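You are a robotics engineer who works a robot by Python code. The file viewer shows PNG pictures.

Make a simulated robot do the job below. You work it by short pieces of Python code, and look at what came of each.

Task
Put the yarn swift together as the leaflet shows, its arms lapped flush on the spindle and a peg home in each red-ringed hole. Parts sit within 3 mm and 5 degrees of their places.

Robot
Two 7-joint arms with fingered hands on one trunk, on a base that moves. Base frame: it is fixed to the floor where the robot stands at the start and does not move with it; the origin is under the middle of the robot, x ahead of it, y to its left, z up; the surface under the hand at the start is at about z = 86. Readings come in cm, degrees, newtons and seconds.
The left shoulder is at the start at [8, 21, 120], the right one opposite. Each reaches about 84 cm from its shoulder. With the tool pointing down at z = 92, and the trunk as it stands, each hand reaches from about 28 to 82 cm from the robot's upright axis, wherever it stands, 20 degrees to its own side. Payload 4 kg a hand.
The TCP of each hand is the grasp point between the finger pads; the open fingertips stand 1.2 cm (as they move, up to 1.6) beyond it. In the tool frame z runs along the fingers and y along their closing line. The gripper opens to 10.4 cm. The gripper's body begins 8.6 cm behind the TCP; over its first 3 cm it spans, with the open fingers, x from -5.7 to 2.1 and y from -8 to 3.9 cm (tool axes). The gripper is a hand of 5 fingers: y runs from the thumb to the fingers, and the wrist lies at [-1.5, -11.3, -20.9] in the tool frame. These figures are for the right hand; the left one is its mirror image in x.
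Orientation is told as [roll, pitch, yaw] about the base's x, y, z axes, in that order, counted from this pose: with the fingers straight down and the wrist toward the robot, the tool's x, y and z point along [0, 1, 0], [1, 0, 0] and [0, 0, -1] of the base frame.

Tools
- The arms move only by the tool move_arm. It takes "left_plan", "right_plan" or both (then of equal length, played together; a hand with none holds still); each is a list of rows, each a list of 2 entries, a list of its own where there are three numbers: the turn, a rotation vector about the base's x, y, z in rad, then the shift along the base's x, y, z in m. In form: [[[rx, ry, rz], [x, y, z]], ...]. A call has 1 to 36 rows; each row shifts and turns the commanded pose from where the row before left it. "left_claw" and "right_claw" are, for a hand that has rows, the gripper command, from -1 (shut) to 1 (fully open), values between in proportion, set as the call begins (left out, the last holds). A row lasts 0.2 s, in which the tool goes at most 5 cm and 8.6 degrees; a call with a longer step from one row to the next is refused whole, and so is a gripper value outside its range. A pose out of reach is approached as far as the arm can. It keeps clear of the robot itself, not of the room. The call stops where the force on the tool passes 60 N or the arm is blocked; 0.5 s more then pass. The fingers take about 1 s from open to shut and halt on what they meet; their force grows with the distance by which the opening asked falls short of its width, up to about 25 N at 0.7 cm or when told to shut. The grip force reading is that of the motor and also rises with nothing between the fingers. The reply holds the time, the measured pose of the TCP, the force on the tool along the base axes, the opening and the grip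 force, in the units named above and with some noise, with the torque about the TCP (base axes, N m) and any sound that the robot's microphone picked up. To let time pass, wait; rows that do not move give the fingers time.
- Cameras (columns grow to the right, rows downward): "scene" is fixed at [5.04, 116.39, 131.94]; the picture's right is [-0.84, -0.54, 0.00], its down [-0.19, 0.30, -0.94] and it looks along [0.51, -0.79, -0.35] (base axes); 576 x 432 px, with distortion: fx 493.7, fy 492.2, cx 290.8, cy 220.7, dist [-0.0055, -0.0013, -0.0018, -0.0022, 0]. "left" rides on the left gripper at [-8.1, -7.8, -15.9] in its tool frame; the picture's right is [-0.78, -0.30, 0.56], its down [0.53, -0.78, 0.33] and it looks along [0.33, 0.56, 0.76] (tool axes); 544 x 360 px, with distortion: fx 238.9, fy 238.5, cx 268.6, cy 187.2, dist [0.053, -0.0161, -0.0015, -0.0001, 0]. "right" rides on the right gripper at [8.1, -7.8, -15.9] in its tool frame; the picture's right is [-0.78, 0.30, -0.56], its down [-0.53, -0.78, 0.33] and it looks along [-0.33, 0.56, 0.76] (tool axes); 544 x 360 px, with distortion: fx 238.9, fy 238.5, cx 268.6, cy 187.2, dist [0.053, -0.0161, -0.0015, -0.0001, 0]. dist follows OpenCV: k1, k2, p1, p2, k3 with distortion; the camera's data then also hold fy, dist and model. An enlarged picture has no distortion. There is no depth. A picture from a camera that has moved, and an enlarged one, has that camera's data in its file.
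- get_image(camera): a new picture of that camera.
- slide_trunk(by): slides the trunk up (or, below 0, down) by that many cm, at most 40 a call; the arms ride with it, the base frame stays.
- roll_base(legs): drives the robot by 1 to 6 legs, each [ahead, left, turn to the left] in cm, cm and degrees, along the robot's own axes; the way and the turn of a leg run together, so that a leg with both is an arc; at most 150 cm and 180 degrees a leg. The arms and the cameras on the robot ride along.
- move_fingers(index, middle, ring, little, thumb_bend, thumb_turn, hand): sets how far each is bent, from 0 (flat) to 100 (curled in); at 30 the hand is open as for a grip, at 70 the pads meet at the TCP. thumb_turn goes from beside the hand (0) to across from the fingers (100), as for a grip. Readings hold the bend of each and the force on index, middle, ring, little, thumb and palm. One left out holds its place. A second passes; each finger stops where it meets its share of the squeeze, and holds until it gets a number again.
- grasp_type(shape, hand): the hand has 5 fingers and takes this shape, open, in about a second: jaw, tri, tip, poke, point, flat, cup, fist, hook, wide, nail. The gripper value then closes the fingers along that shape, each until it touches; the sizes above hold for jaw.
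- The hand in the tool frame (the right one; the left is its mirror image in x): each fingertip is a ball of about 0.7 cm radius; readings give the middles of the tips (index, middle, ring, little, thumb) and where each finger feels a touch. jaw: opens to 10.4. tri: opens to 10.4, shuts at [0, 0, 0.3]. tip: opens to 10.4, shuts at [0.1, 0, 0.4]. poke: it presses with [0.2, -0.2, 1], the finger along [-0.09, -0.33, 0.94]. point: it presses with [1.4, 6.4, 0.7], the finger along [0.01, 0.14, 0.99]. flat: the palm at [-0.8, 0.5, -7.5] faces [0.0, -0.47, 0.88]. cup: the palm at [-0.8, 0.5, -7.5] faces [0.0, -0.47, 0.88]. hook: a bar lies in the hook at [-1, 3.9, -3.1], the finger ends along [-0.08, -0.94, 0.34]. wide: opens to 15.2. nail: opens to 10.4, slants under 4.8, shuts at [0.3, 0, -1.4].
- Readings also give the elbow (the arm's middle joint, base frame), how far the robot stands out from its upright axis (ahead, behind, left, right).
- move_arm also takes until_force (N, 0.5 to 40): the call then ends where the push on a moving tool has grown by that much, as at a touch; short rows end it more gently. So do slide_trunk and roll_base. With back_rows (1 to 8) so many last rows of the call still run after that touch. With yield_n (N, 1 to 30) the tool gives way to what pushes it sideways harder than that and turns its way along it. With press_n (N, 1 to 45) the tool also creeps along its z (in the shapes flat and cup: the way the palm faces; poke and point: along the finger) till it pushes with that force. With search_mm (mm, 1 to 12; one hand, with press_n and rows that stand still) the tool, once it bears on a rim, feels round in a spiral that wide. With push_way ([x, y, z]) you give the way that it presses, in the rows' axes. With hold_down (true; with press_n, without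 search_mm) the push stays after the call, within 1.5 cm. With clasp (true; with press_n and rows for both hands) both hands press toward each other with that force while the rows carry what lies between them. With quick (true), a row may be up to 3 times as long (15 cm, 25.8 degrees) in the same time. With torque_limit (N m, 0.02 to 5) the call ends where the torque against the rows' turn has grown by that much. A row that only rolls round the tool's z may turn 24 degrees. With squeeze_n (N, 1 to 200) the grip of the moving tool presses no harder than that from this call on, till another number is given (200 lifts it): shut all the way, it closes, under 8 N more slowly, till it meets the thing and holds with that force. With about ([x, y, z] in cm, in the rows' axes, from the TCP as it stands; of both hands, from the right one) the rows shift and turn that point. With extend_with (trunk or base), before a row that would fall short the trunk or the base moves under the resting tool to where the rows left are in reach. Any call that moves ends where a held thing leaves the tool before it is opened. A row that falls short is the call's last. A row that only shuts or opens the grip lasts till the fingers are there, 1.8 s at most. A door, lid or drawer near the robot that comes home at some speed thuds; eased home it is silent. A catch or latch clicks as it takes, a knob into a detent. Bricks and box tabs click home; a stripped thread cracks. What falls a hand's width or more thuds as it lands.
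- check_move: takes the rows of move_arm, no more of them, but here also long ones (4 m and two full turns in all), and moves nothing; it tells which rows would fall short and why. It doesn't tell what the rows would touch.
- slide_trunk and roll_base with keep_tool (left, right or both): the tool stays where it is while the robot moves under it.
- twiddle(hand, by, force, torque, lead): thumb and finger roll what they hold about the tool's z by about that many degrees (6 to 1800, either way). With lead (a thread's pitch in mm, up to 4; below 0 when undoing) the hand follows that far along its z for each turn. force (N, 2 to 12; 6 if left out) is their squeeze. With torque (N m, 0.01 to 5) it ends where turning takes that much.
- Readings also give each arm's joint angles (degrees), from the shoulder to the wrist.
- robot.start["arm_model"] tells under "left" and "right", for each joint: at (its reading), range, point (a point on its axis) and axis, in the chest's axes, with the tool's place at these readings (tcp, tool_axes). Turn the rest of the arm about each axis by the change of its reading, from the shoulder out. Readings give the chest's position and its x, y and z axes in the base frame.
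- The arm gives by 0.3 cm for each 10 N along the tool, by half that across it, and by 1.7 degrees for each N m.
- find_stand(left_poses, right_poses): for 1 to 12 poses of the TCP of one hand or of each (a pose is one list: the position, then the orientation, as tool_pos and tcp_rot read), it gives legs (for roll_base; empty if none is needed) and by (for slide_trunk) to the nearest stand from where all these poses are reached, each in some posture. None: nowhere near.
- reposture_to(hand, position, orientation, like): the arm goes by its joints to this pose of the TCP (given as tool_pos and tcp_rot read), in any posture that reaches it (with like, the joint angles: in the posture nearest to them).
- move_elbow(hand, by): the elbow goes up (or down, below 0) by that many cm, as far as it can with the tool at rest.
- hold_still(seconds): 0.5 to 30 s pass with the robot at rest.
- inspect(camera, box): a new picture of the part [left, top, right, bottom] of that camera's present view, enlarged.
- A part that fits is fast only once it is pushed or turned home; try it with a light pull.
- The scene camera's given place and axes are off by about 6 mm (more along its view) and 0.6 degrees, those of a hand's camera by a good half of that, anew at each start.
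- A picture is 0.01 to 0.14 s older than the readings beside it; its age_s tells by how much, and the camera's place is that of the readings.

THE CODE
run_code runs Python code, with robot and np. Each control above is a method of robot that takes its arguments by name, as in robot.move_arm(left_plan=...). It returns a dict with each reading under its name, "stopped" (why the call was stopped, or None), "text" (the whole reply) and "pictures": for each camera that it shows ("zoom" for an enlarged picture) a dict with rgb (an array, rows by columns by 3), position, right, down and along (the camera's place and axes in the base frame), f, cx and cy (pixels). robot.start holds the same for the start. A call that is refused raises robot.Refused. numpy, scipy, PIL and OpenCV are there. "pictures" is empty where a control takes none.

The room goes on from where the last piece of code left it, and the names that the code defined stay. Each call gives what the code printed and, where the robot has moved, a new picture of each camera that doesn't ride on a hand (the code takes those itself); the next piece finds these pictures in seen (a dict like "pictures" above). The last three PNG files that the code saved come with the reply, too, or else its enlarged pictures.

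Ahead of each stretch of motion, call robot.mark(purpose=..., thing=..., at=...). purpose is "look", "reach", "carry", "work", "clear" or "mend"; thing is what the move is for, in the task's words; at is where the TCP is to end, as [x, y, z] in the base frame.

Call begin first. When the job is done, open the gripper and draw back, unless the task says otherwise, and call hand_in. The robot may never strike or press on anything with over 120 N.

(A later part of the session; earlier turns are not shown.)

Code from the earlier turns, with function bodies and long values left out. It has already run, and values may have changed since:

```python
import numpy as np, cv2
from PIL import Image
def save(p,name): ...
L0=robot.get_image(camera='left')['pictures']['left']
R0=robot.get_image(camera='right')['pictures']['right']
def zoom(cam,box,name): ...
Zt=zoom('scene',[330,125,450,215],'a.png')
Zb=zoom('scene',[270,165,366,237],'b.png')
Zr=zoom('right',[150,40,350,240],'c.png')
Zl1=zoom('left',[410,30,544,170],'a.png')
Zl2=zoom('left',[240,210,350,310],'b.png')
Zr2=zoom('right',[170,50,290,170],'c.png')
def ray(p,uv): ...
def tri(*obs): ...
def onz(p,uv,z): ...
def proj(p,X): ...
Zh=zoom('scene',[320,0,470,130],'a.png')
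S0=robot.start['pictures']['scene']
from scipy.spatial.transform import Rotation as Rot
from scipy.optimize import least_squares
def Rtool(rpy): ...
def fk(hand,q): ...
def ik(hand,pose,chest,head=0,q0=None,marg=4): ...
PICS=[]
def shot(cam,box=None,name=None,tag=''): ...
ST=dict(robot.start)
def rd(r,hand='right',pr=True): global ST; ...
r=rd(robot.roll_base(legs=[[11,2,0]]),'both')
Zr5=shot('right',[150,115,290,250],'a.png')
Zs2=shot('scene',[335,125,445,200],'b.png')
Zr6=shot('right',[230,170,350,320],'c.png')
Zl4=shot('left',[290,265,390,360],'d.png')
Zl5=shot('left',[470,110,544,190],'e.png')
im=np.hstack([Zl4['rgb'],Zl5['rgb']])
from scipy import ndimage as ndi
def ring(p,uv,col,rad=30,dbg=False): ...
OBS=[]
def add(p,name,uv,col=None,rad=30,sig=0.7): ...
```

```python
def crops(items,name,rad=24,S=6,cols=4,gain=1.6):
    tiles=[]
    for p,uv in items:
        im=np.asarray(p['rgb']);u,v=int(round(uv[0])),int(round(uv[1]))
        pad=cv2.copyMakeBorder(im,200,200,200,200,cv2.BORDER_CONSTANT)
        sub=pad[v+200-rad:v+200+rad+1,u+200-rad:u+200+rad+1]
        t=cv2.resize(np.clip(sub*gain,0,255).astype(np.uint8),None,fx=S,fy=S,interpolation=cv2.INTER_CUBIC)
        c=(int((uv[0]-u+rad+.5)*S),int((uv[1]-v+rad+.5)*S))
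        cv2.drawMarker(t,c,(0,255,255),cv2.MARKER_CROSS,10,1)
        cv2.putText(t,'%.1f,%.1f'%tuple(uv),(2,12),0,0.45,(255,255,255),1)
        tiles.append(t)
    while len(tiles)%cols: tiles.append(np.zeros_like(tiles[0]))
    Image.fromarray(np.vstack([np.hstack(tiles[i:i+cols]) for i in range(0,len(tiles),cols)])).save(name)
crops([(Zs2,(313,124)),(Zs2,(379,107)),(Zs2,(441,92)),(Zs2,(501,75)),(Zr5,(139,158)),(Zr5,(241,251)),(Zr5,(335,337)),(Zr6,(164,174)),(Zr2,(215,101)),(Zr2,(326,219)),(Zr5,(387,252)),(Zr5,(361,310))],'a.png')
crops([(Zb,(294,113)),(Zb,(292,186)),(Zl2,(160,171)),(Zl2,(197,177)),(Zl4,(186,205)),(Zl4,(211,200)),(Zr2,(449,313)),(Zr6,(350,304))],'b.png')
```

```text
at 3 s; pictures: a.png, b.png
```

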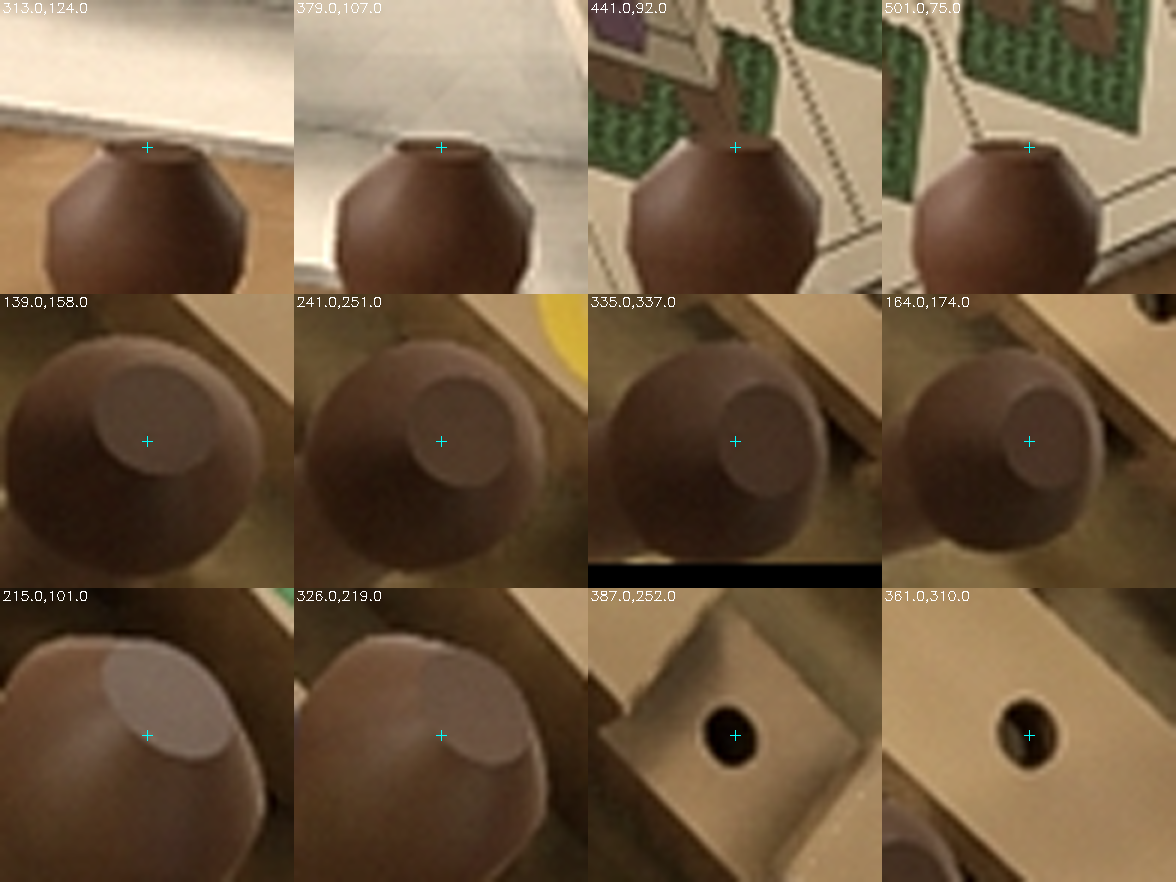

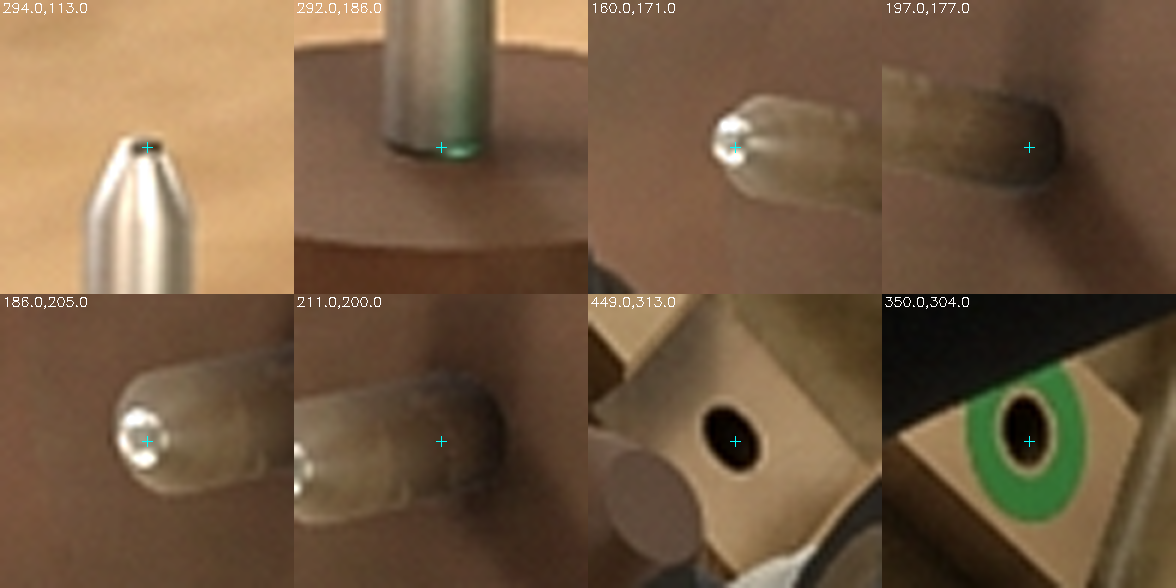

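```python
for p,n,uv in [(Zs2,'P1',(313,125)),(Zs2,'P2',(379.2,107.5)),(Zs2,'P3',(441,92.3)),(Zs2,'P4',(499,75.3)),
  (Zr5,'P1',(140.4,154.3)),(Zr5,'P2',(244.5,249.3)),(Zr5,'P3',(340.3,336.8)),(Zr6,'P3',(167,173.3)),(Zr2,'P1',(218.4,95.2)),(Zr2,'P2',(331.8,214.2)),(Zr2,'P3',(435.3,323.5)),
  (Zr5,'Fc',(386.2,252.3)),(Zr2,'Fc',(448.5,312.6)),(Zr5,'Nc',(360.7,309.8)),(Zr6,'Ng2',(349.5,302.8)),
  (Zb,'Stip',(293.7,113)),(Zb,'Sfoot',(291.7,185.6)),(Zl2,'Stip',(159.3,169.8)),(Zl2,'Sfoot',(195.8,177.3)),(Zl4,'Stip',(185.2,204.5)),(Zl4,'Sfoot',(212.7,198.5))]:
    add(p,n,uv,sig=1.0)
add(Zl5,'Fg',(410,199),'g',65)
def Rc(p): return np.array([p['right'],p['down'],p['along']],float).T
def orth(R):
    u,s,vt=np.linalg.svd(R);return u@vt
CAL={c:np.zeros(6) for c in ('scene','left','right')};VIEW={}
def vkey(p): return (p['cam'],)+tuple(np.round(p['position'],2))
def cor(p,cal=None,view=None):
    c=(cal or CAL)[p['cam']];R=orth(Rc(p));q=dict(p)
    v=(VIEW if view is None else view).get(vkey(p),np.zeros(6));c=c+v
    q['position']=np.array(p['position'])+R@c[:3];R2=R@Rot.from_rotvec(np.radians(c[3:])).as_matrix()
    q['right'],q['down'],q['along']=R2.T;return q
SG={'g':21,'r':17,'b':13,'y':9,'c':0}
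def armpt(a,n,g):
    s={'g':g[0]+3*g[1],'r':g[0]+2*g[1],'b':g[0]+g[1],'y':g[0],'c':0}[n[1]]*(-1 if n.endswith('2') else 1)
    th=np.radians(a[3]);return np.array([a[0]-s*np.sin(th),a[1]+s*np.cos(th),a[2]])
PAR=dict(F=np.array([70.4,-49.8,88.3,-15.]),N=np.array([64.4,-49,88.3,-13.]),g=np.array([9.,4.,0.9]),S=np.array([65,9.9,92.6,95.9]),
         P=np.array([60.5,-30.2,58.9,-36.9,57.3,-43.6,55.7,-50.3,99.5]))
def point(n,P):
    if n[0] in 'FN':
        X=armpt(P[n[0]],n,P['g'])
        if n=='Fc': X[2]-=P['g'][2]
        return X
    if n=='Stip': return P['S'][[0,1,3]]
    if n=='Sfoot': return P['S'][:3]
    if n[0]=='P': i=int(n[1])-1;return np.r_[P['P'][2*i:2*i+2],P['P'][8]]
    return P[n]
def extra(P): return [(P['F'][2]-P['N'][2])/0.02,(P['P'][6]-2*P['P'][4]+P['P'][2])/0.1,(P['P'][7]-2*P['P'][5]+P['P'][3])/0.1]
def BA(verbose=True):
    global CAL,VIEW,PAR
    keys=sorted({vkey(o[0]) for o in OBS if o[0]['cam']!='scene'});pk=list(PAR)
    def un(x):
        cal={c:x[6*i:6*i+6] for i,c in enumerate(('scene','left','right'))};k=18
        view={}
        for kk in keys: view[kk]=x[k:k+6];k+=6
        P={}
        for n in pk: P[n]=x[k:k+len(PAR[n])];k+=len(PAR[n])
        return cal,view,P
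    def f(x):
        cal,view,P=un(x);r=[];cache={}
        for p,n,uv,s in OBS:
            if id(p) not in cache: cache[id(p)]=cor(p,cal,view)
            r+=list((proj(cache[id(p)],point(n,P))-uv)/s)
        r+=list(cal['scene']/np.array([.4,.4,.7,.4,.4,.4]))
        for c in('left','right'): r+=list(cal[c]/np.array([.25,.25,.35,.25,.25,.25]))
        for kk in keys: r+=list(view[kk]/np.array([.05,.05,.05,.06,.06,.06]))
        return np.array(r+extra(P))
    x0=np.concatenate([CAL[c] for c in('scene','left','right')]+[VIEW.get(k,np.zeros(6)) for k in keys]+[PAR[n] for n in pk])
    s=least_squares(f,x0,x_scale=0.1);CAL,VIEW,PAR=un(s.x)
    sd=un(np.sqrt(np.diag(np.linalg.pinv(s.jac.T@s.jac))))
    if verbose:
        print('cost',round(2*s.cost,1),'n',len(s.fun)-len(x0))
        for c in CAL: print(c,CAL[c].round(2),sd[0][c].round(2))
        for n in PAR: print(n,PAR[n].round(2),sd[2][n].round(2))
        for k in keys: print(k[0],np.array(k[1:]),VIEW[k].round(2))
        res=s.fun[:2*len(OBS)].reshape(-1,2)
        for o,e in zip(OBS,res):
            if np.linalg.norm(e)>2: print('big',o[0]['cam'],o[1],o[2].round(1),(e*o[3]).round(1))
BA()
```

```text
g (410, 199) [409.08 198.08] 65.3 102.4
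cost 18.6 n 81
scene [-0.09 -0.36 -0.13 -0.34 -0.05  0.18] [0.32 0.3  0.6  0.13 0.13 0.14]
left [ 0.17 -0.11 -0.06  0.12 -0.06 -0.09] [0.2  0.2  0.25 0.18 0.19 0.13]
right [-0.24 -0.03 -0.05  0.26 -0.11  0.12] [0.2  0.2  0.25 0.15 0.19 0.15]
F [ 70.04 -49.29  88.58 -15.49] [0.26 0.27 0.27 0.2 ]
N [ 64.18 -48.61  88.57 -12.85] [0.25 0.27 0.27 0.18]
g [8.95 3.99 0.86] [0.06 0.02 0.09]
S [65.29  9.94 92.25 95.5 ] [0.22 0.24 0.24 0.24]
P [ 60.65 -29.86  59.09 -36.67  57.53 -43.47  55.97 -50.28  98.83] [0.22 0.21 0.23 0.22 0.23 0.24 0.25 0.28 0.24]
left [ 51.4  -10.72 130.34] [ 0.    0.01 -0.02  0.01  0.01  0.03]
left [ 62.36  -8.57 137.34] [ 0.01 -0.01  0.02 -0.   -0.02 -0.04]
right [ 34.66 -32.69 122.53] [ 0.01  0.02 -0.01  0.    0.02  0.02]
right [ 45.53 -30.74 129.58] [-0.02 -0.02  0.01  0.01 -0.02 -0.01]
at 3 s; pictures: none, as the robot has not moved
```

```python
def overlay(p,lines,name,S=2,gain=1.5,pts=()):
    q=cor(p);im=cv2.resize(np.clip(np.asarray(p['rgb'])*gain,0,255).astype(np.uint8),None,fx=S,fy=S,interpolation=cv2.INTER_CUBIC)
    for L in lines:
        uv=np.array([(proj(q,X)+.5)*S-.5 for X in L])
        cv2.polylines(im,[np.round(uv*16).astype(np.int32)],False,(0,255,255),1,cv2.LINE_AA,4)
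    for X in pts:
        uv=(proj(q,X)+.5)*S-.5;cv2.drawMarker(im,(int(round(uv[0])),int(round(uv[1]))),(255,0,255),cv2.MARKER_CROSS,9,1)
    Image.fromarray(im).save(name)
def aw(a,s,t,dz=0):
    th=np.radians(a[3]);return np.array([a[0]-s*np.sin(th)+t*np.cos(th),a[1]+s*np.cos(th)+t*np.sin(th),a[2]+dz])
def box(a,w=1.5,l=23,dz=0): return [aw(a,l,w,dz),aw(a,l,-w,dz),aw(a,-l,-w,dz),aw(a,-l,w,dz),aw(a,l,w,dz)]
F=PAR['F'];N=PAR['N']
lines=[box(F),box(N),[aw(F,23,-1.5,-1.8),aw(F,-23,-1.5,-1.8)]]
pts=[aw(F,s,t) for s in (20,10,0,-5) for t in (2.5,3.5,4.5,5.5)]
overlay(Zr5,lines,'a.png',pts=pts);overlay(Zs2,lines,'b.png',pts=pts);overlay(Zl5,lines,'c.png',pts=pts)
```

```text
at 3 s; pictures: a.png, b.png, c.png
```

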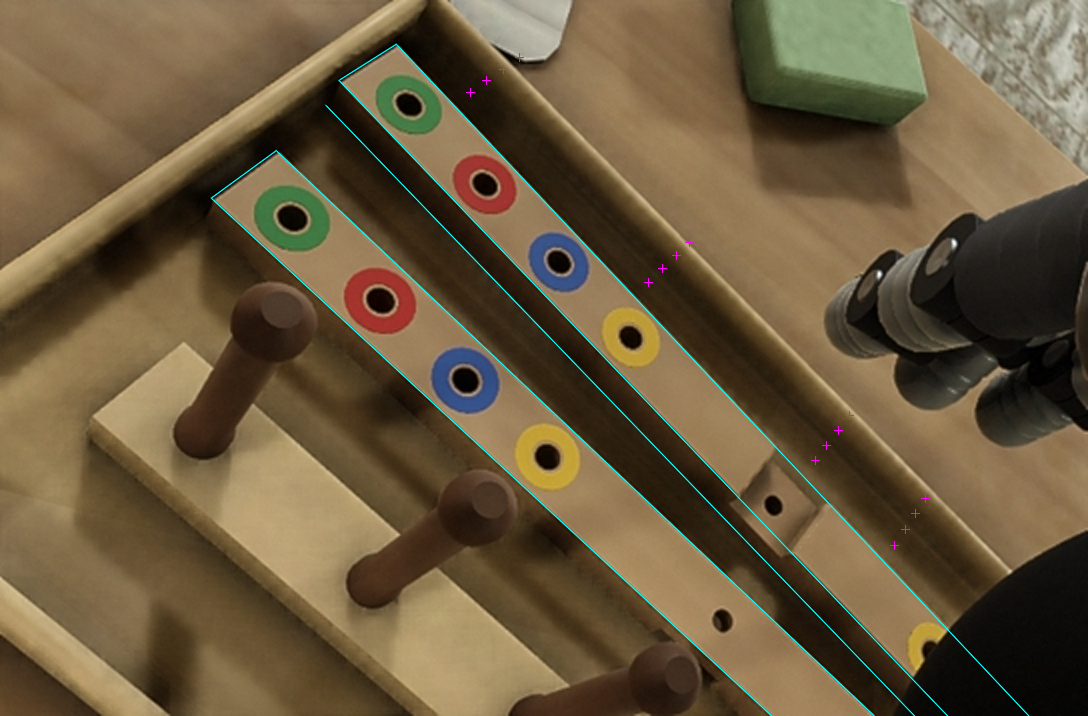

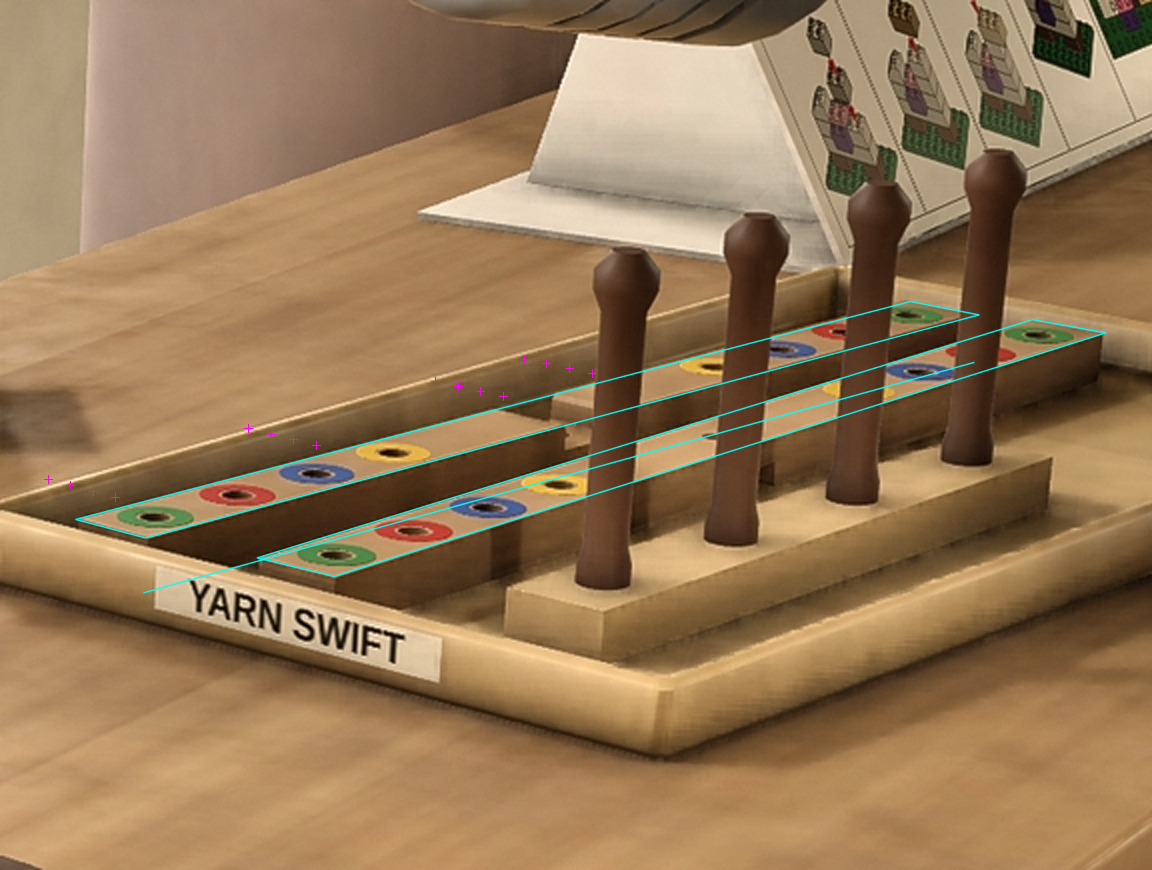

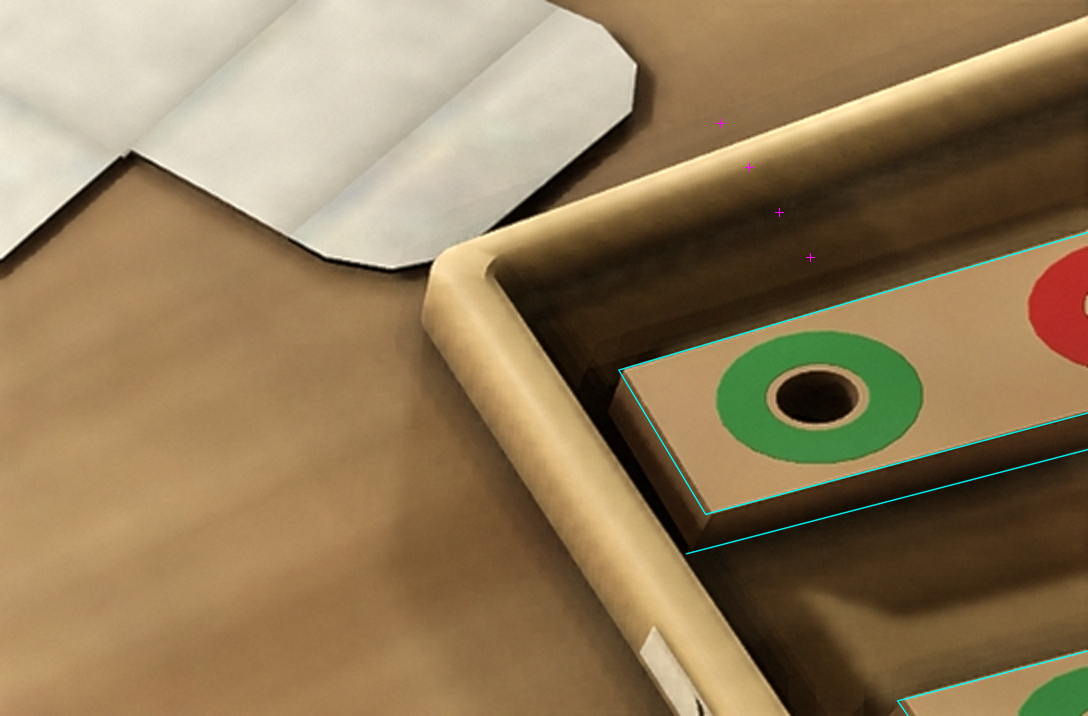

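```python
def cur(hand): return np.array(ST[hand+'_tool_pos'],float),np.array(ST[hand+'_tcp_rot'],float)
def plan(p0,r0,wps,n=None,vmax=4.2,wmax=7.5,blend=0.0,ease=True):
    """wps: list of (pos,rpy). rows along the polyline, corners rounded by blend cm"""
    Ps=[np.array(p0,float)]+[np.array(w[0],float) for w in wps]
    Rs=[Rot.from_euler('xyz',r,degrees=True) for r in [r0]+[w[1] for w in wps]]
    seg=[max(np.linalg.norm(Ps[i+1]-Ps[i]),np.degrees((Rs[i+1]*Rs[i].inv()).magnitude())*vmax/wmax,1e-6) for i in range(len(wps))]
    cs=np.r_[0,np.cumsum(seg)];L=cs[-1]
    from scipy.spatial.transform import Slerp
    sl=Slerp(cs,Rot.concatenate(Rs));Pa=np.array(Ps)
    def pos(s): return np.array([np.interp(s,cs,Pa[:,k]) for k in range(3)])
    def at(s):
        b=min(blend,s,L-s)
        if b<=1e-6: return pos(s),sl(min(max(s,0),L))
        ss=np.clip(np.linspace(s-b,s+b,15),0,L);return np.mean([pos(x) for x in ss],0),sl(ss).mean()
    if n is None: n=max(1,int(np.ceil(L/vmax+(1.5 if ease and L>vmax else 0))))
    w=np.ones(n)
    if ease and n>=3: w[0]=0.55;w[-1]=0.4
    if ease and n>=6: w[-2]=0.8;w[1]=0.9
    ss=np.r_[0,np.cumsum(w)]/w.sum()*L;rows=[];pp,RR=Ps[0],Rs[0]
    for s in ss[1:]:
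        p,R=at(min(s,L));rows.append([[float(x) for x in (R*RR.inv()).as_rotvec()],[float(x) for x in (p-pp)/100]]);pp,RR=p,R
    return rows
def planh(hand,wps,**k): return plan(*cur(hand),wps,**k)
# hand profile from the first scene picture (left hand at start)
q=cor({**Zh,'cam':'scene'})
for uv in [(272,362),(268,320),(258,270),(252,232),(268,218),(278,205),(292,196),(310,170)]:
    o,d=ray(q,uv);X=o+d*(-2.6-o[1])/d[1];print(uv,'tool y,z',(X[0]-59.16).round(1),(114.53-X[2]).round(1))
G1=aw(F,-3.4,0);print(G1)
lp=planh('left',[([62,38,120],[0,0,-25])]);n=len(lp)
rp=planh('right',[([G1[0]-2,G1[1]+1,104],[0,0,F[3]]),([G1[0],G1[1],94.5],[0,0,F[3]])],n=n,blend=4)
print(n);print(robot.check_move(left_plan=lp,right_plan=rp)['text'])
ch=np.array(ST['chest position'])
qq,e,pts=ik('left',[62,38,120,0,0,-25],ch);print(qq.round(),e,pts.round(),[proj(S0,x).round() for x in pts])
```

```text
(272, 362) tool y,z -7.0 0.4
(268, 320) tool y,z -6.4 -2.7
(258, 270) tool y,z -5.4 -6.2
(252, 232) tool y,z -4.7 -8.9
(268, 218) tool y,z -5.9 -9.9
(278, 205) tool y,z -6.6 -10.9
(292, 196) tool y,z -7.6 -11.5
(310, 170) tool y,z -8.9 -13.3
[ 69.12726787 -52.56501051  88.58078419]
11
every row is in reach
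left fingertips at the last pose, as now bent (base frame): [[67.0, 35.1, 119.7], [67.8, 36.6, 119.6], [68.6, 38.1, 120.0], [69.0, 39.6, 121.9], [56.6, 40.5, 119.8]]
right fingertips at the last pose, as now bent (base frame): [[74.8, -53.4, 94.2], [74.4, -55.0, 94.1], [74.0, -56.7, 94.5], [73.4, -58.1, 96.4], [63.3, -50.9, 94.3]]
[ -10.  101.   73.   84.  -61. -111.  -88.] 0.0008946174759671255 [[ 19.  23. 134.]
 [ 19.  23. 127.]
 [ 28.  21. 129.]
 [ 48.  16. 132.]
 [ 48.  25. 135.]
 [ 52.  44. 141.]
 [ 56.  42. 135.]] [array([531.,  22.]), array([524.,  67.]), array([474.,  54.]), array([383.,  33.]), array([362.,  18.]), array([287., -27.]), array([274.,  13.])]
at 3 s; pictures: scene
```

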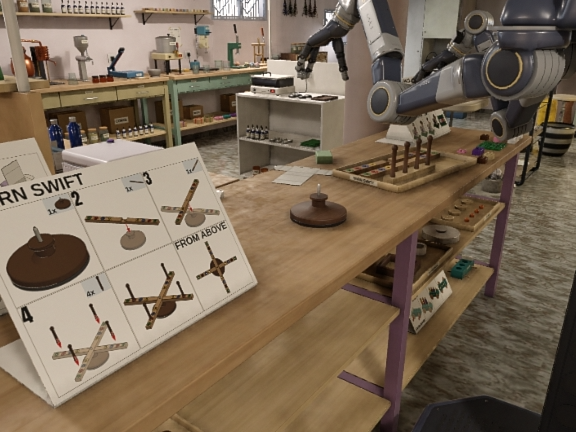

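```python
def claw(gap): return float(np.clip(gap/5.2-1,-1,1))
lp=planh('left',[([62,38,118],[0,0,-25])]);n=len(lp)
rp=planh('right',[([G1[0]-2,G1[1]+1,104],[0,0,F[3]]),([G1[0],G1[1],93.5],[0,0,F[3]])],n=n,blend=4)
robot.mark(purpose='reach',thing='lower arm (notch up)',at=[float(G1[0]),float(G1[1]),88.6])
r=rd(robot.move_arm(left_plan=lp,right_plan=rp,right_claw=claw(4.2)),'both')
print(r['right_fingertips'],r['right_bend'])
R2=shot('right',name='a.png');L2=shot('left',name='b.png')
Zs3=shot('scene',[335,85,465,195],'c.png')
```

```text
t 6.7 stop None
left pos [62.0, 37.99, 117.86] rot [-0.1, -0.1, -24.8] F [-0.1, 0.0, 0.0] T [0.0, 0.01, 0.02] gap 10.38 grip 0.1 ff [0.0, 0.1, 0.0, 0.0, 0.0, 0.1] q [-9.2, 92.8, 68.8, 86.4, -51.3, -114.5, -86.7] elb [48.03, 16.07, 128.07]
right pos [69.02, -52.25, 93.35] rot [-0.1, -0.1, -15.2] F [-0.2, 0.7, 0.7] T [0.02, 0.01, 0.02] gap 4.29 grip 0.1 ff [0.0, 0.0, 0.0, 0.0, 0.0, 0.0] q [55.1, 51.9, -34.2, 55.1, 34.6, -63.8, -13.1] elb [30.66, -38.4, 107.53]
[[0.64, 2.84, 0.36], [-0.99, 2.83, 0.42], [-2.61, 2.87, 0.05], [-4.19, 3.1, -1.24], [0.03, -2.93, 0.27]] [54.0, 54.0, 54.0, 54.0, 52.0, 100.0]
at 7 s; pictures: scene, a.png, b.png, c.png
```

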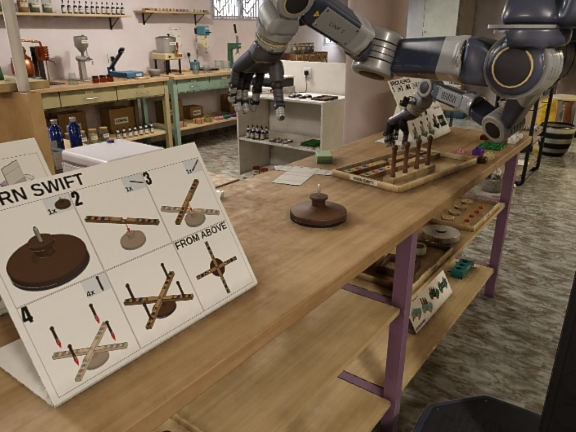

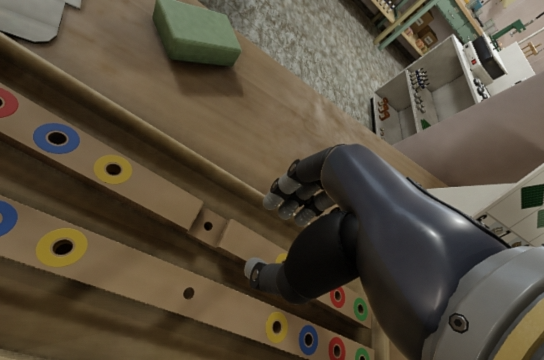

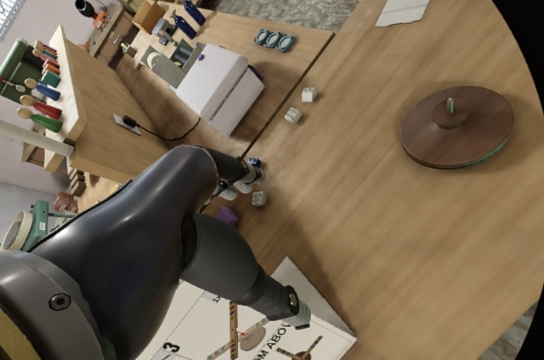

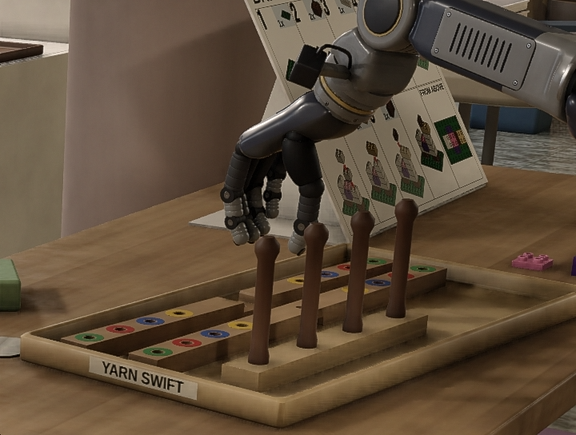

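```python
Zr7=shot('right',[20,110,240,310],'a.png'); Zr8=shot('right',[180,200,390,360],'b.png'); Zl6=shot('left',[395,70,520,175],'c.png')
def auto(p,names,sig=0.7,rr=1.25):
    q=cor(p)
    for n in names:
        X=point(n,PAR);uv=proj(q,X);rad=int(1.7*rr*p['f']/((X-q['position'])@q['along']))+4
        add(p,n,uv,n[1],rad,sig)
auto(Zr7,['Fb','Fy','Ny']);auto(Zr8,['Ny2','Nb2','Nr2','Fg2'])
crops([(Zr7,proj(cor(Zr7),point('Fc',PAR))),(Zr7,proj(cor(Zr7),point('Nc',PAR))),(Zl6,proj(cor(Zl6),point('Stip',PAR))),(Zl6,proj(cor(Zl6),point('Sfoot',PAR)))],'d.png')
save(Zr8,'b.png');save(Zl6,'c.png')
```

```text
b [133.76669355  53.14900216] [130.15  52.93] 52.3 78.2
y [229.49344225 107.88759314] [225.54 107.01] 50.4 65.4
y [142.94542018 246.82107065] [138.69 244.48] 65.1 88.0
y [260.05337013 290.43657136] [252.93 286.62] 48.6 68.9
b [331.46788152 317.7275649 ] [324.36 313.67] 42.4 66.1
r [394.79883692 341.92943454] [387.53 334.25] 38.0 54.0
g [447.53784823 250.15988918] [441.51 244.75] 28.8 51.4
at 7 s; pictures: d.png, b.png, c.png
```

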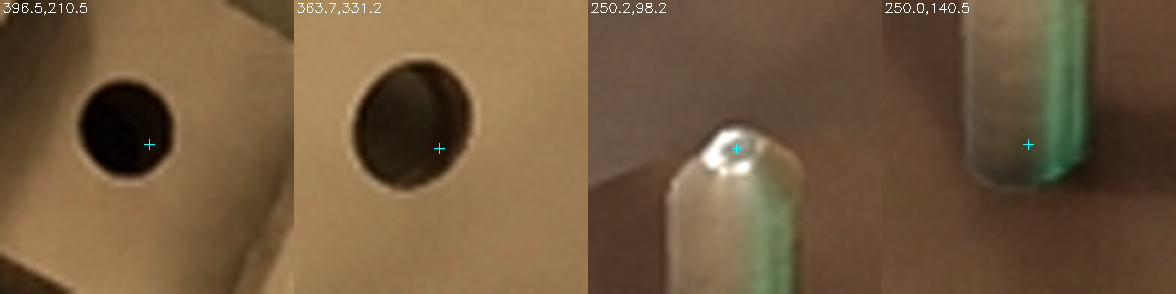

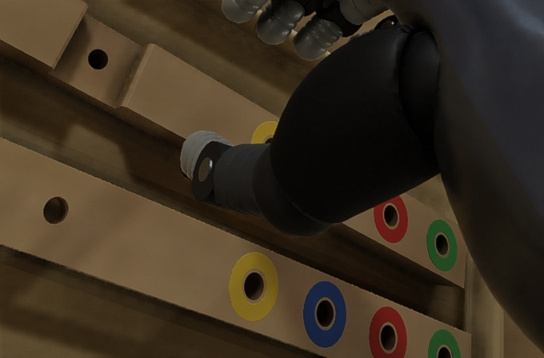

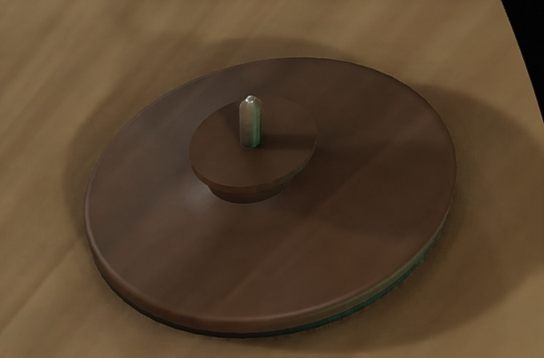

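```python
OBS=[o for o in OBS if not (o[0] is Zr8 and o[1]=='Nr2')]
add(Zr7,'Fc',(392.8,208.0));add(Zr7,'Nc',(359.3,327.3));add(Zl6,'Stip',(249.7,98.4),sig=1);add(Zl6,'Sfoot',(250.2,140.6),sig=1.2)
_proj=proj
def projc(p,X,r):
    R=Rc(p);c=R.T@(np.array(X)-p['position']);e1=R.T@np.array([r,0,0]);e2=R.T@np.array([0,r,0])
    v=e1*e1[2]+e2*e2[2]-c*c[2]
    return np.array([p['f']*v[0]/v[2]+p['cx'],p['f']*v[1]/v[2]+p['cy']])
def pred(q,n,P):
    X=point(n,P)
    if n[0] in 'FNAB' and len(n)>1 and n[1] in 'grby' and q.get('dist') is None: return projc(q,X,1.25)
    return proj(q,X)
import inspect as _i
def BA(verbose=True):
    global CAL,VIEW,PAR
    keys=sorted({vkey(o[0]) for o in OBS if o[0]['cam']!='scene'});pk=list(PAR)
    def un(x):
        cal={c:x[6*i:6*i+6] for i,c in enumerate(('scene','left','right'))};k=18
        view={}
        for kk in keys: view[kk]=x[k:k+6];k+=6
        P={}
        for n in pk: P[n]=x[k:k+len(PAR[n])];k+=len(PAR[n])
        return cal,view,P
    def f(x):
        cal,view,P=un(x);r=[];cache={}
        for p,n,uv,s in OBS:
            if id(p) not in cache: cache[id(p)]=cor(p,cal,view)
            r+=list((pred(cache[id(p)],n,P)-uv)/s)
        r+=list(cal['scene']/np.array([.4,.4,.7,.4,.4,.4]))
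        for c in('left','right'): r+=list(cal[c]/np.array([.25,.25,.35,.25,.25,.25]))
        for kk in keys: r+=list(view[kk]/np.array([.05,.05,.05,.06,.06,.06]))
        return np.array(r+extra(P))
    x0=np.concatenate([CAL[c] for c in('scene','left','right')]+[VIEW.get(k,np.zeros(6)) for k in keys]+[PAR[n] for n in pk])
    s=least_squares(f,x0,x_scale=0.1,max_nfev=15);CAL,VIEW,PAR=un(s.x)
    sd=un(np.sqrt(np.diag(np.linalg.pinv(s.jac.T@s.jac))))
    if verbose:
        print('cost',round(2*s.cost,1),'n',len(s.fun)-len(x0))
        for c in CAL: print(c,CAL[c].round(2),sd[0][c].round(2))
        for n in PAR: print(n,PAR[n].round(2),sd[2][n].round(2))
        for k in keys: print(k[0],np.array(k[1:]),VIEW[k].round(2))
        res=s.fun[:2*len(OBS)].reshape(-1,2)
        for o,e in zip(OBS,res):
            if np.linalg.norm(e)>2: print('big',o[0]['cam'],o[1],o[2].round(1),(e*o[3]).round(1))
BA()
# fingertips overlay
def tips(hand='right'):
    p,r=cur(hand);return [p+Rtool(r)@np.array(t) for t in ST[hand+'_fingertips']]
Zr9=shot('right',[225,165,325,300])
overlay(Zr9,[box(PAR['F']),box(PAR['N'])],'a.png',pts=tips())
Zs4=shot('scene',[365,95,445,165]);overlay(Zs4,[box(PAR['F'])],'b.png',pts=tips())
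```

```text
cost 28.5 n 101
scene [ 0.02 -0.38 -0.26 -0.43 -0.14  0.05] [0.25 0.28 0.53 0.12 0.1  0.12]
left [ 0.22 -0.13  0.14  0.11 -0.07 -0.12] [0.18 0.17 0.23 0.16 0.17 0.11]
right [-0.05 -0.12  0.06  0.2  -0.3  -0.01] [0.16 0.16 0.21 0.1  0.11 0.12]
F [ 70.3  -49.35  88.36 -15.21] [0.16 0.16 0.23 0.13]
N [ 64.4  -48.67  88.35 -12.74] [0.16 0.16 0.23 0.11]
g [8.96 4.   0.91] [0.03 0.01 0.07]
S [65.4   9.95 92.07 95.32] [0.16 0.16 0.21 0.21]
P [ 60.84 -29.89  59.29 -36.73  57.74 -43.56  56.2  -50.39  98.65] [0.15 0.16 0.15 0.15 0.16 0.15 0.17 0.19 0.22]
left [ 51.4  -10.72 130.34] [ 0.   -0.   -0.03  0.02  0.02  0.02]
left [ 51.44  33.86 133.72] [ 0.    0.01  0.   -0.01 -0.    0.01]
left [ 62.36  -8.57 137.34] [ 0.01 -0.01  0.03  0.   -0.02 -0.04]
right [ 34.66 -32.69 122.53] [-0.01  0.03 -0.01 -0.   -0.    0.  ]
right [ 45.53 -30.74 129.58] [-0.04 -0.05  0.03  0.04 -0.05 -0.01]
right [ 63.59 -42.36 109.27] [ 0.05  0.01 -0.02 -0.02  0.04  0.01]
at 7 s; pictures: a.png, b.png
```

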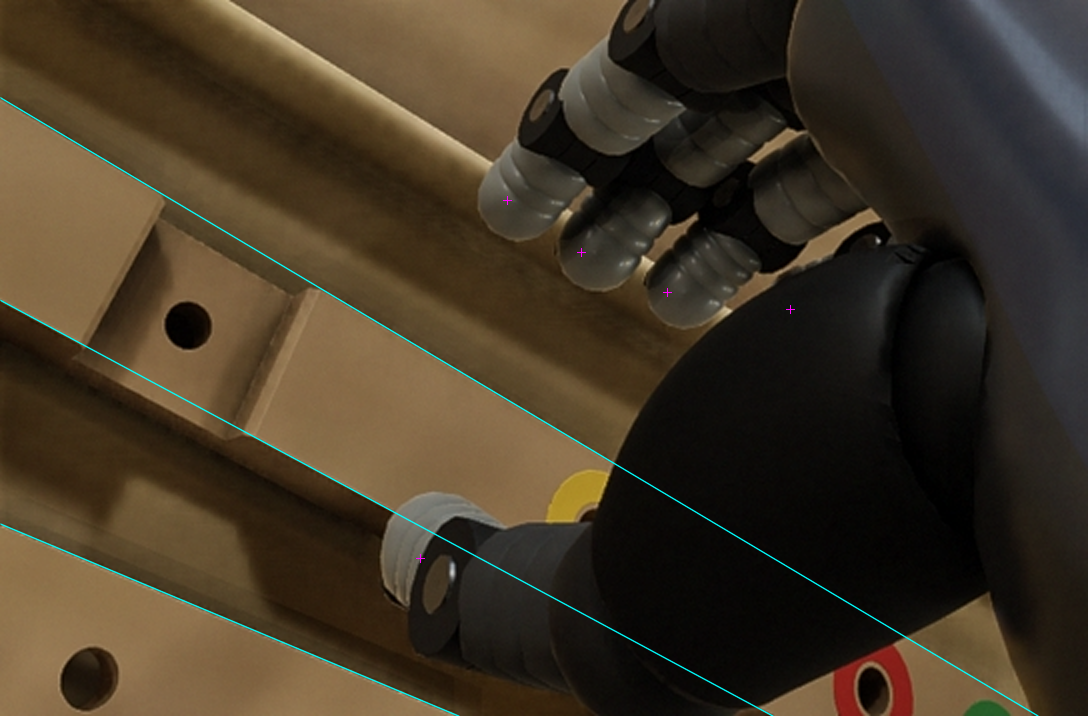

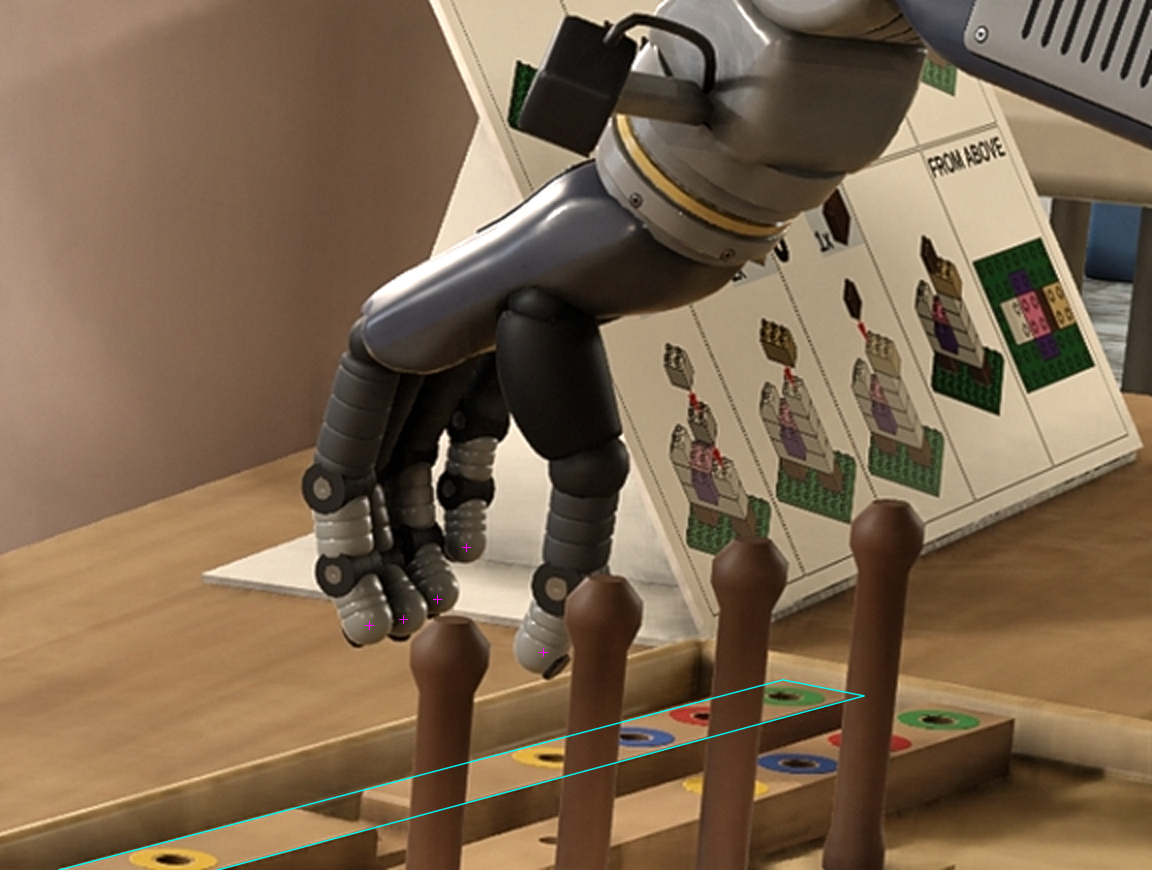

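```python
F=PAR['F'];G1=aw(F,-3.5,-0.05);G1[2]=88.0
rp=planh('right',[([G1[0],G1[1],90.5],[0,0,F[3]]),(G1,[0,0,F[3]])],n=6,blend=1)
r=rd(robot.move_arm(right_plan=rp,right_claw=claw(3.8),until_force=4))
print(G1,r['right_fingertips'])
Z=shot('right',[170,150,370,340]);overlay(Z,[box(PAR['F']),box(PAR['N'])],'a.png',pts=tips())
Zs4=shot('scene',[365,110,445,180]);overlay(Zs4,[],'b.png',pts=tips())
```

```text
t 9.2 stop None
right pos [69.32, -52.87, 88.24] rot [0.0, -0.1, -15.2] F [-0.6, 0.5, 0.2] T [-0.02, -0.02, 0.0] gap 3.77 grip 0.1 ff [0.1, 0.1, 0.1, 0.0, 0.0, 0.0] q [53.3, 50.1, -33.4, 46.7, 35.5, -55.6, -17.4] elb [31.07, -37.44, 106.9]
[ 69.33300879 -52.71240602  88.        ] [[0.62, 2.7, 0.35], [-1.11, 2.56, 0.39], [-2.69, 2.76, 0.01], [-4.29, 2.93, -1.26], [-0.04, -2.63, 0.29]]
at 9 s; pictures: scene, a.png, b.png
```

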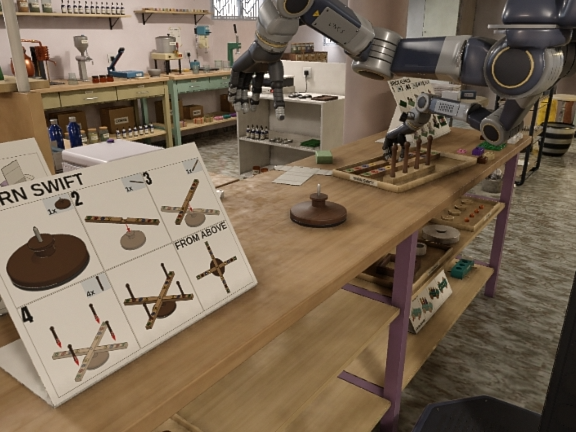

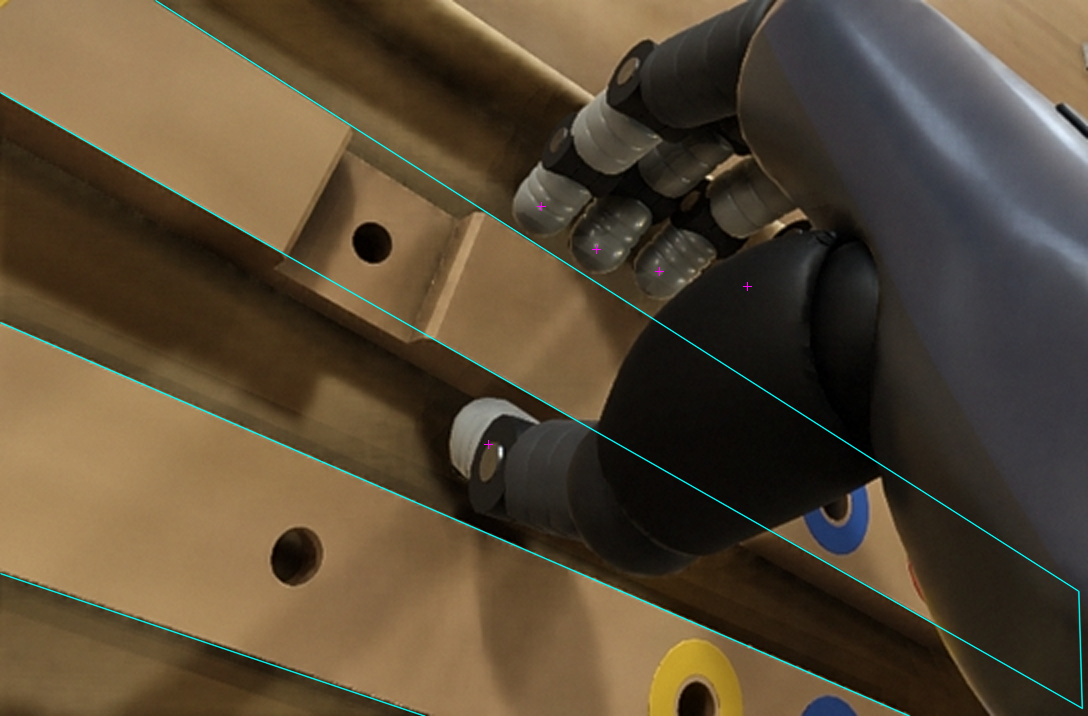

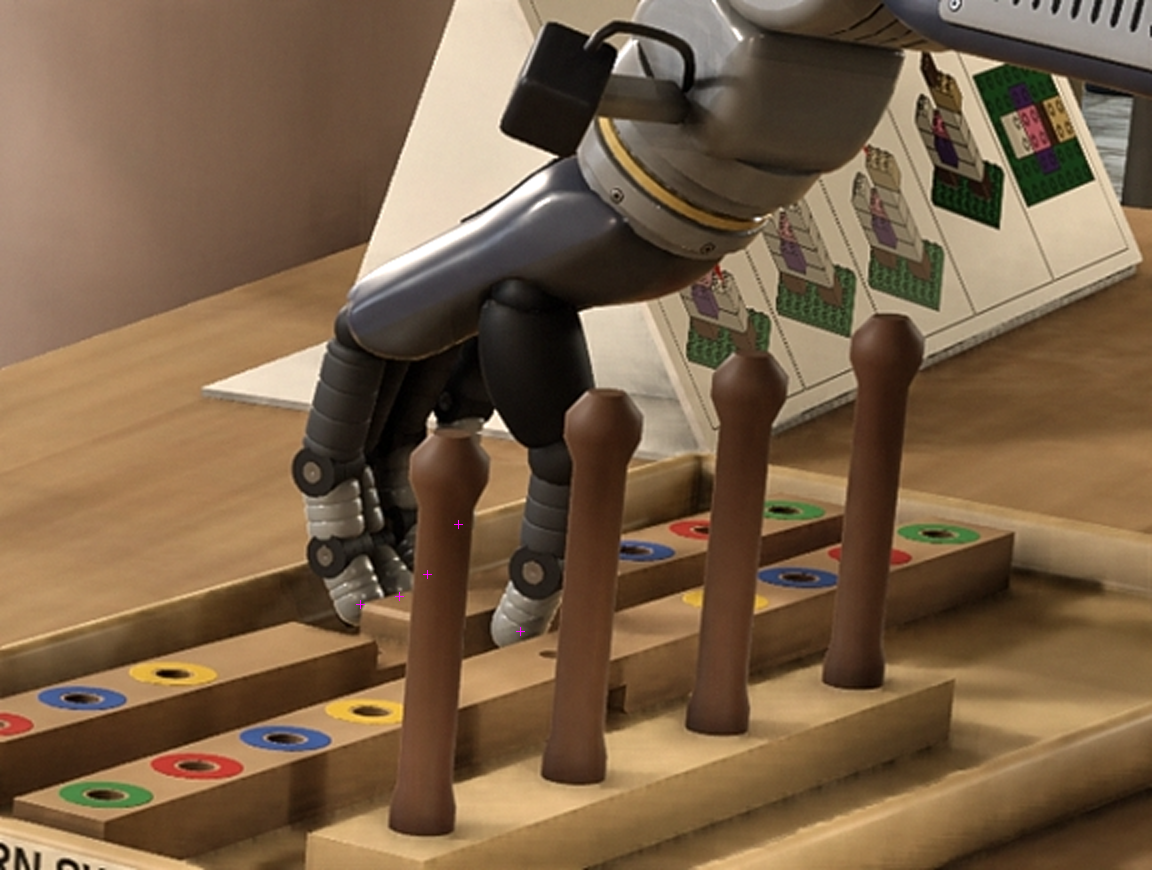

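```python
Zg=shot('right',[60,150,280,340]);auto(Zg,['Fy'],0.8) if False else None
r=rd(robot.move_arm(right_plan=[[[0,0,0],[0,0,-0.003]]],until_force=4))
Z0=[[0,0,0],[0,0,0]]
r=rd(robot.move_arm(right_plan=[Z0,Z0],right_claw=claw(2.0)))
print(r['text'])
Z=shot('right',[60,100,400,350]);overlay(Z,[box(PAR['F']),box(PAR['N'])],'a.png',pts=tips())
```

```text
t 9.9 stop None
right pos [69.31, -52.89, 87.85] rot [0.0, -0.1, -15.2] F [0.2, 0.1, -0.4] T [-0.03, 0.0, 0.03] gap 3.77 grip 0.0 ff [0.0, 0.0, 0.0, 0.0, 0.0, 0.1] q [53.1, 50.0, -33.4, 46.2, 35.5, -55.0, -17.6] elb [31.01, -37.01, 106.75]
t 11.4 stop None
right pos [69.3, -52.88, 87.81] rot [0.0, -0.1, -15.1] F [0.4, -0.6, 0.1] T [0.01, -0.01, 0.01] gap 2.26 grip 17.4 ff [11.3, 5.3, 3.6, 0.0, 20.3, 0.0] q [53.1, 50.0, -33.4, 46.2, 35.5, -55.0, -17.7] elb [31.01, -37.01, 106.75]
t: 11.4
left_tool_pos: [62.01, 38.03, 117.91]
left_tcp_rot: [-0.1, -0.1, -24.8]
left_ft_force: [-0.2, 0.5, -0.1]
left_mean force: [0.0, -0.07, -0.11]
left_torque: [0.02, 0.03, 0.01]
left_finger_gap: 10.38
left_finger_force: 0.1
left_shape: jaw
left_bend: [30.0, 30.0, 30.0, 30.0, 30.0, 97.0]
left_finger forces: [0.0, 0.0, 0.1, 0.0, 0.1, 0.0]
left_fingertips: [[-0.67, 5.88, 0.23], [1.1, 5.92, 0.43], [2.82, 5.99, -0.07], [4.36, 5.71, -1.9], [0.03, -5.83, 0.16]]
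left_joint angles: [-9.0, 92.9, 68.7, 86.2, -51.3, -114.6, -86.6]
left_elbow: [48.14, 16.25, 128.13]
right_tool_pos: [69.3, -52.88, 87.81]
right_tcp_rot: [0.0, -0.1, -15.1]
right_ft_force: [0.4, -0.6, 0.1]
right_mean force: [-0.24, 0.05, 0.08]
right_torque: [0.01, -0.01, 0.01]
right_finger_gap: 2.26
right_finger_force: 17.4
right_shape: jaw
right_bend: [61.0, 61.0, 62.0, 65.0, 59.0, 100.0]
right_finger forces: [11.3, 5.3, 3.6, 0.0, 20.3, 0.0]
right_fingertips: [[0.62, 1.88, 0.35], [-1.15, 1.91, 0.35], [-2.74, 1.74, 0.1], [-4.34, 1.69, -1.18], [0.09, -1.99, 0.29]]
right_touch: [[0.54, 1.56, 0.38], [-1.12, 1.41, 0.31], [-2.72, 1.28, 0.09], -, [0.07, -1.51, 0.27]]
right_joint angles: [53.1, 50.0, -33.4, 46.2, 35.5, -55.0, -17.7]
right_elbow: [31.01, -37.01, 106.75]
right joints allow a turn about the tool's z of: [90.0, -40.0]
trunk travel left (down, up): [-64.5, 19.5]
robot x, y, heading: [11.09, 1.86, 0.0]
stands out: [64.0, 27.0, 47.5, 61.5]
chest position: [11.17, 1.85, 127.24]
chest axes: [[1.0, 0.002, -0.003], [-0.002, 1.0, 0.0009], [0.003, -0.0009, 1.0]]
at 11 s; pictures: scene, a.png
```

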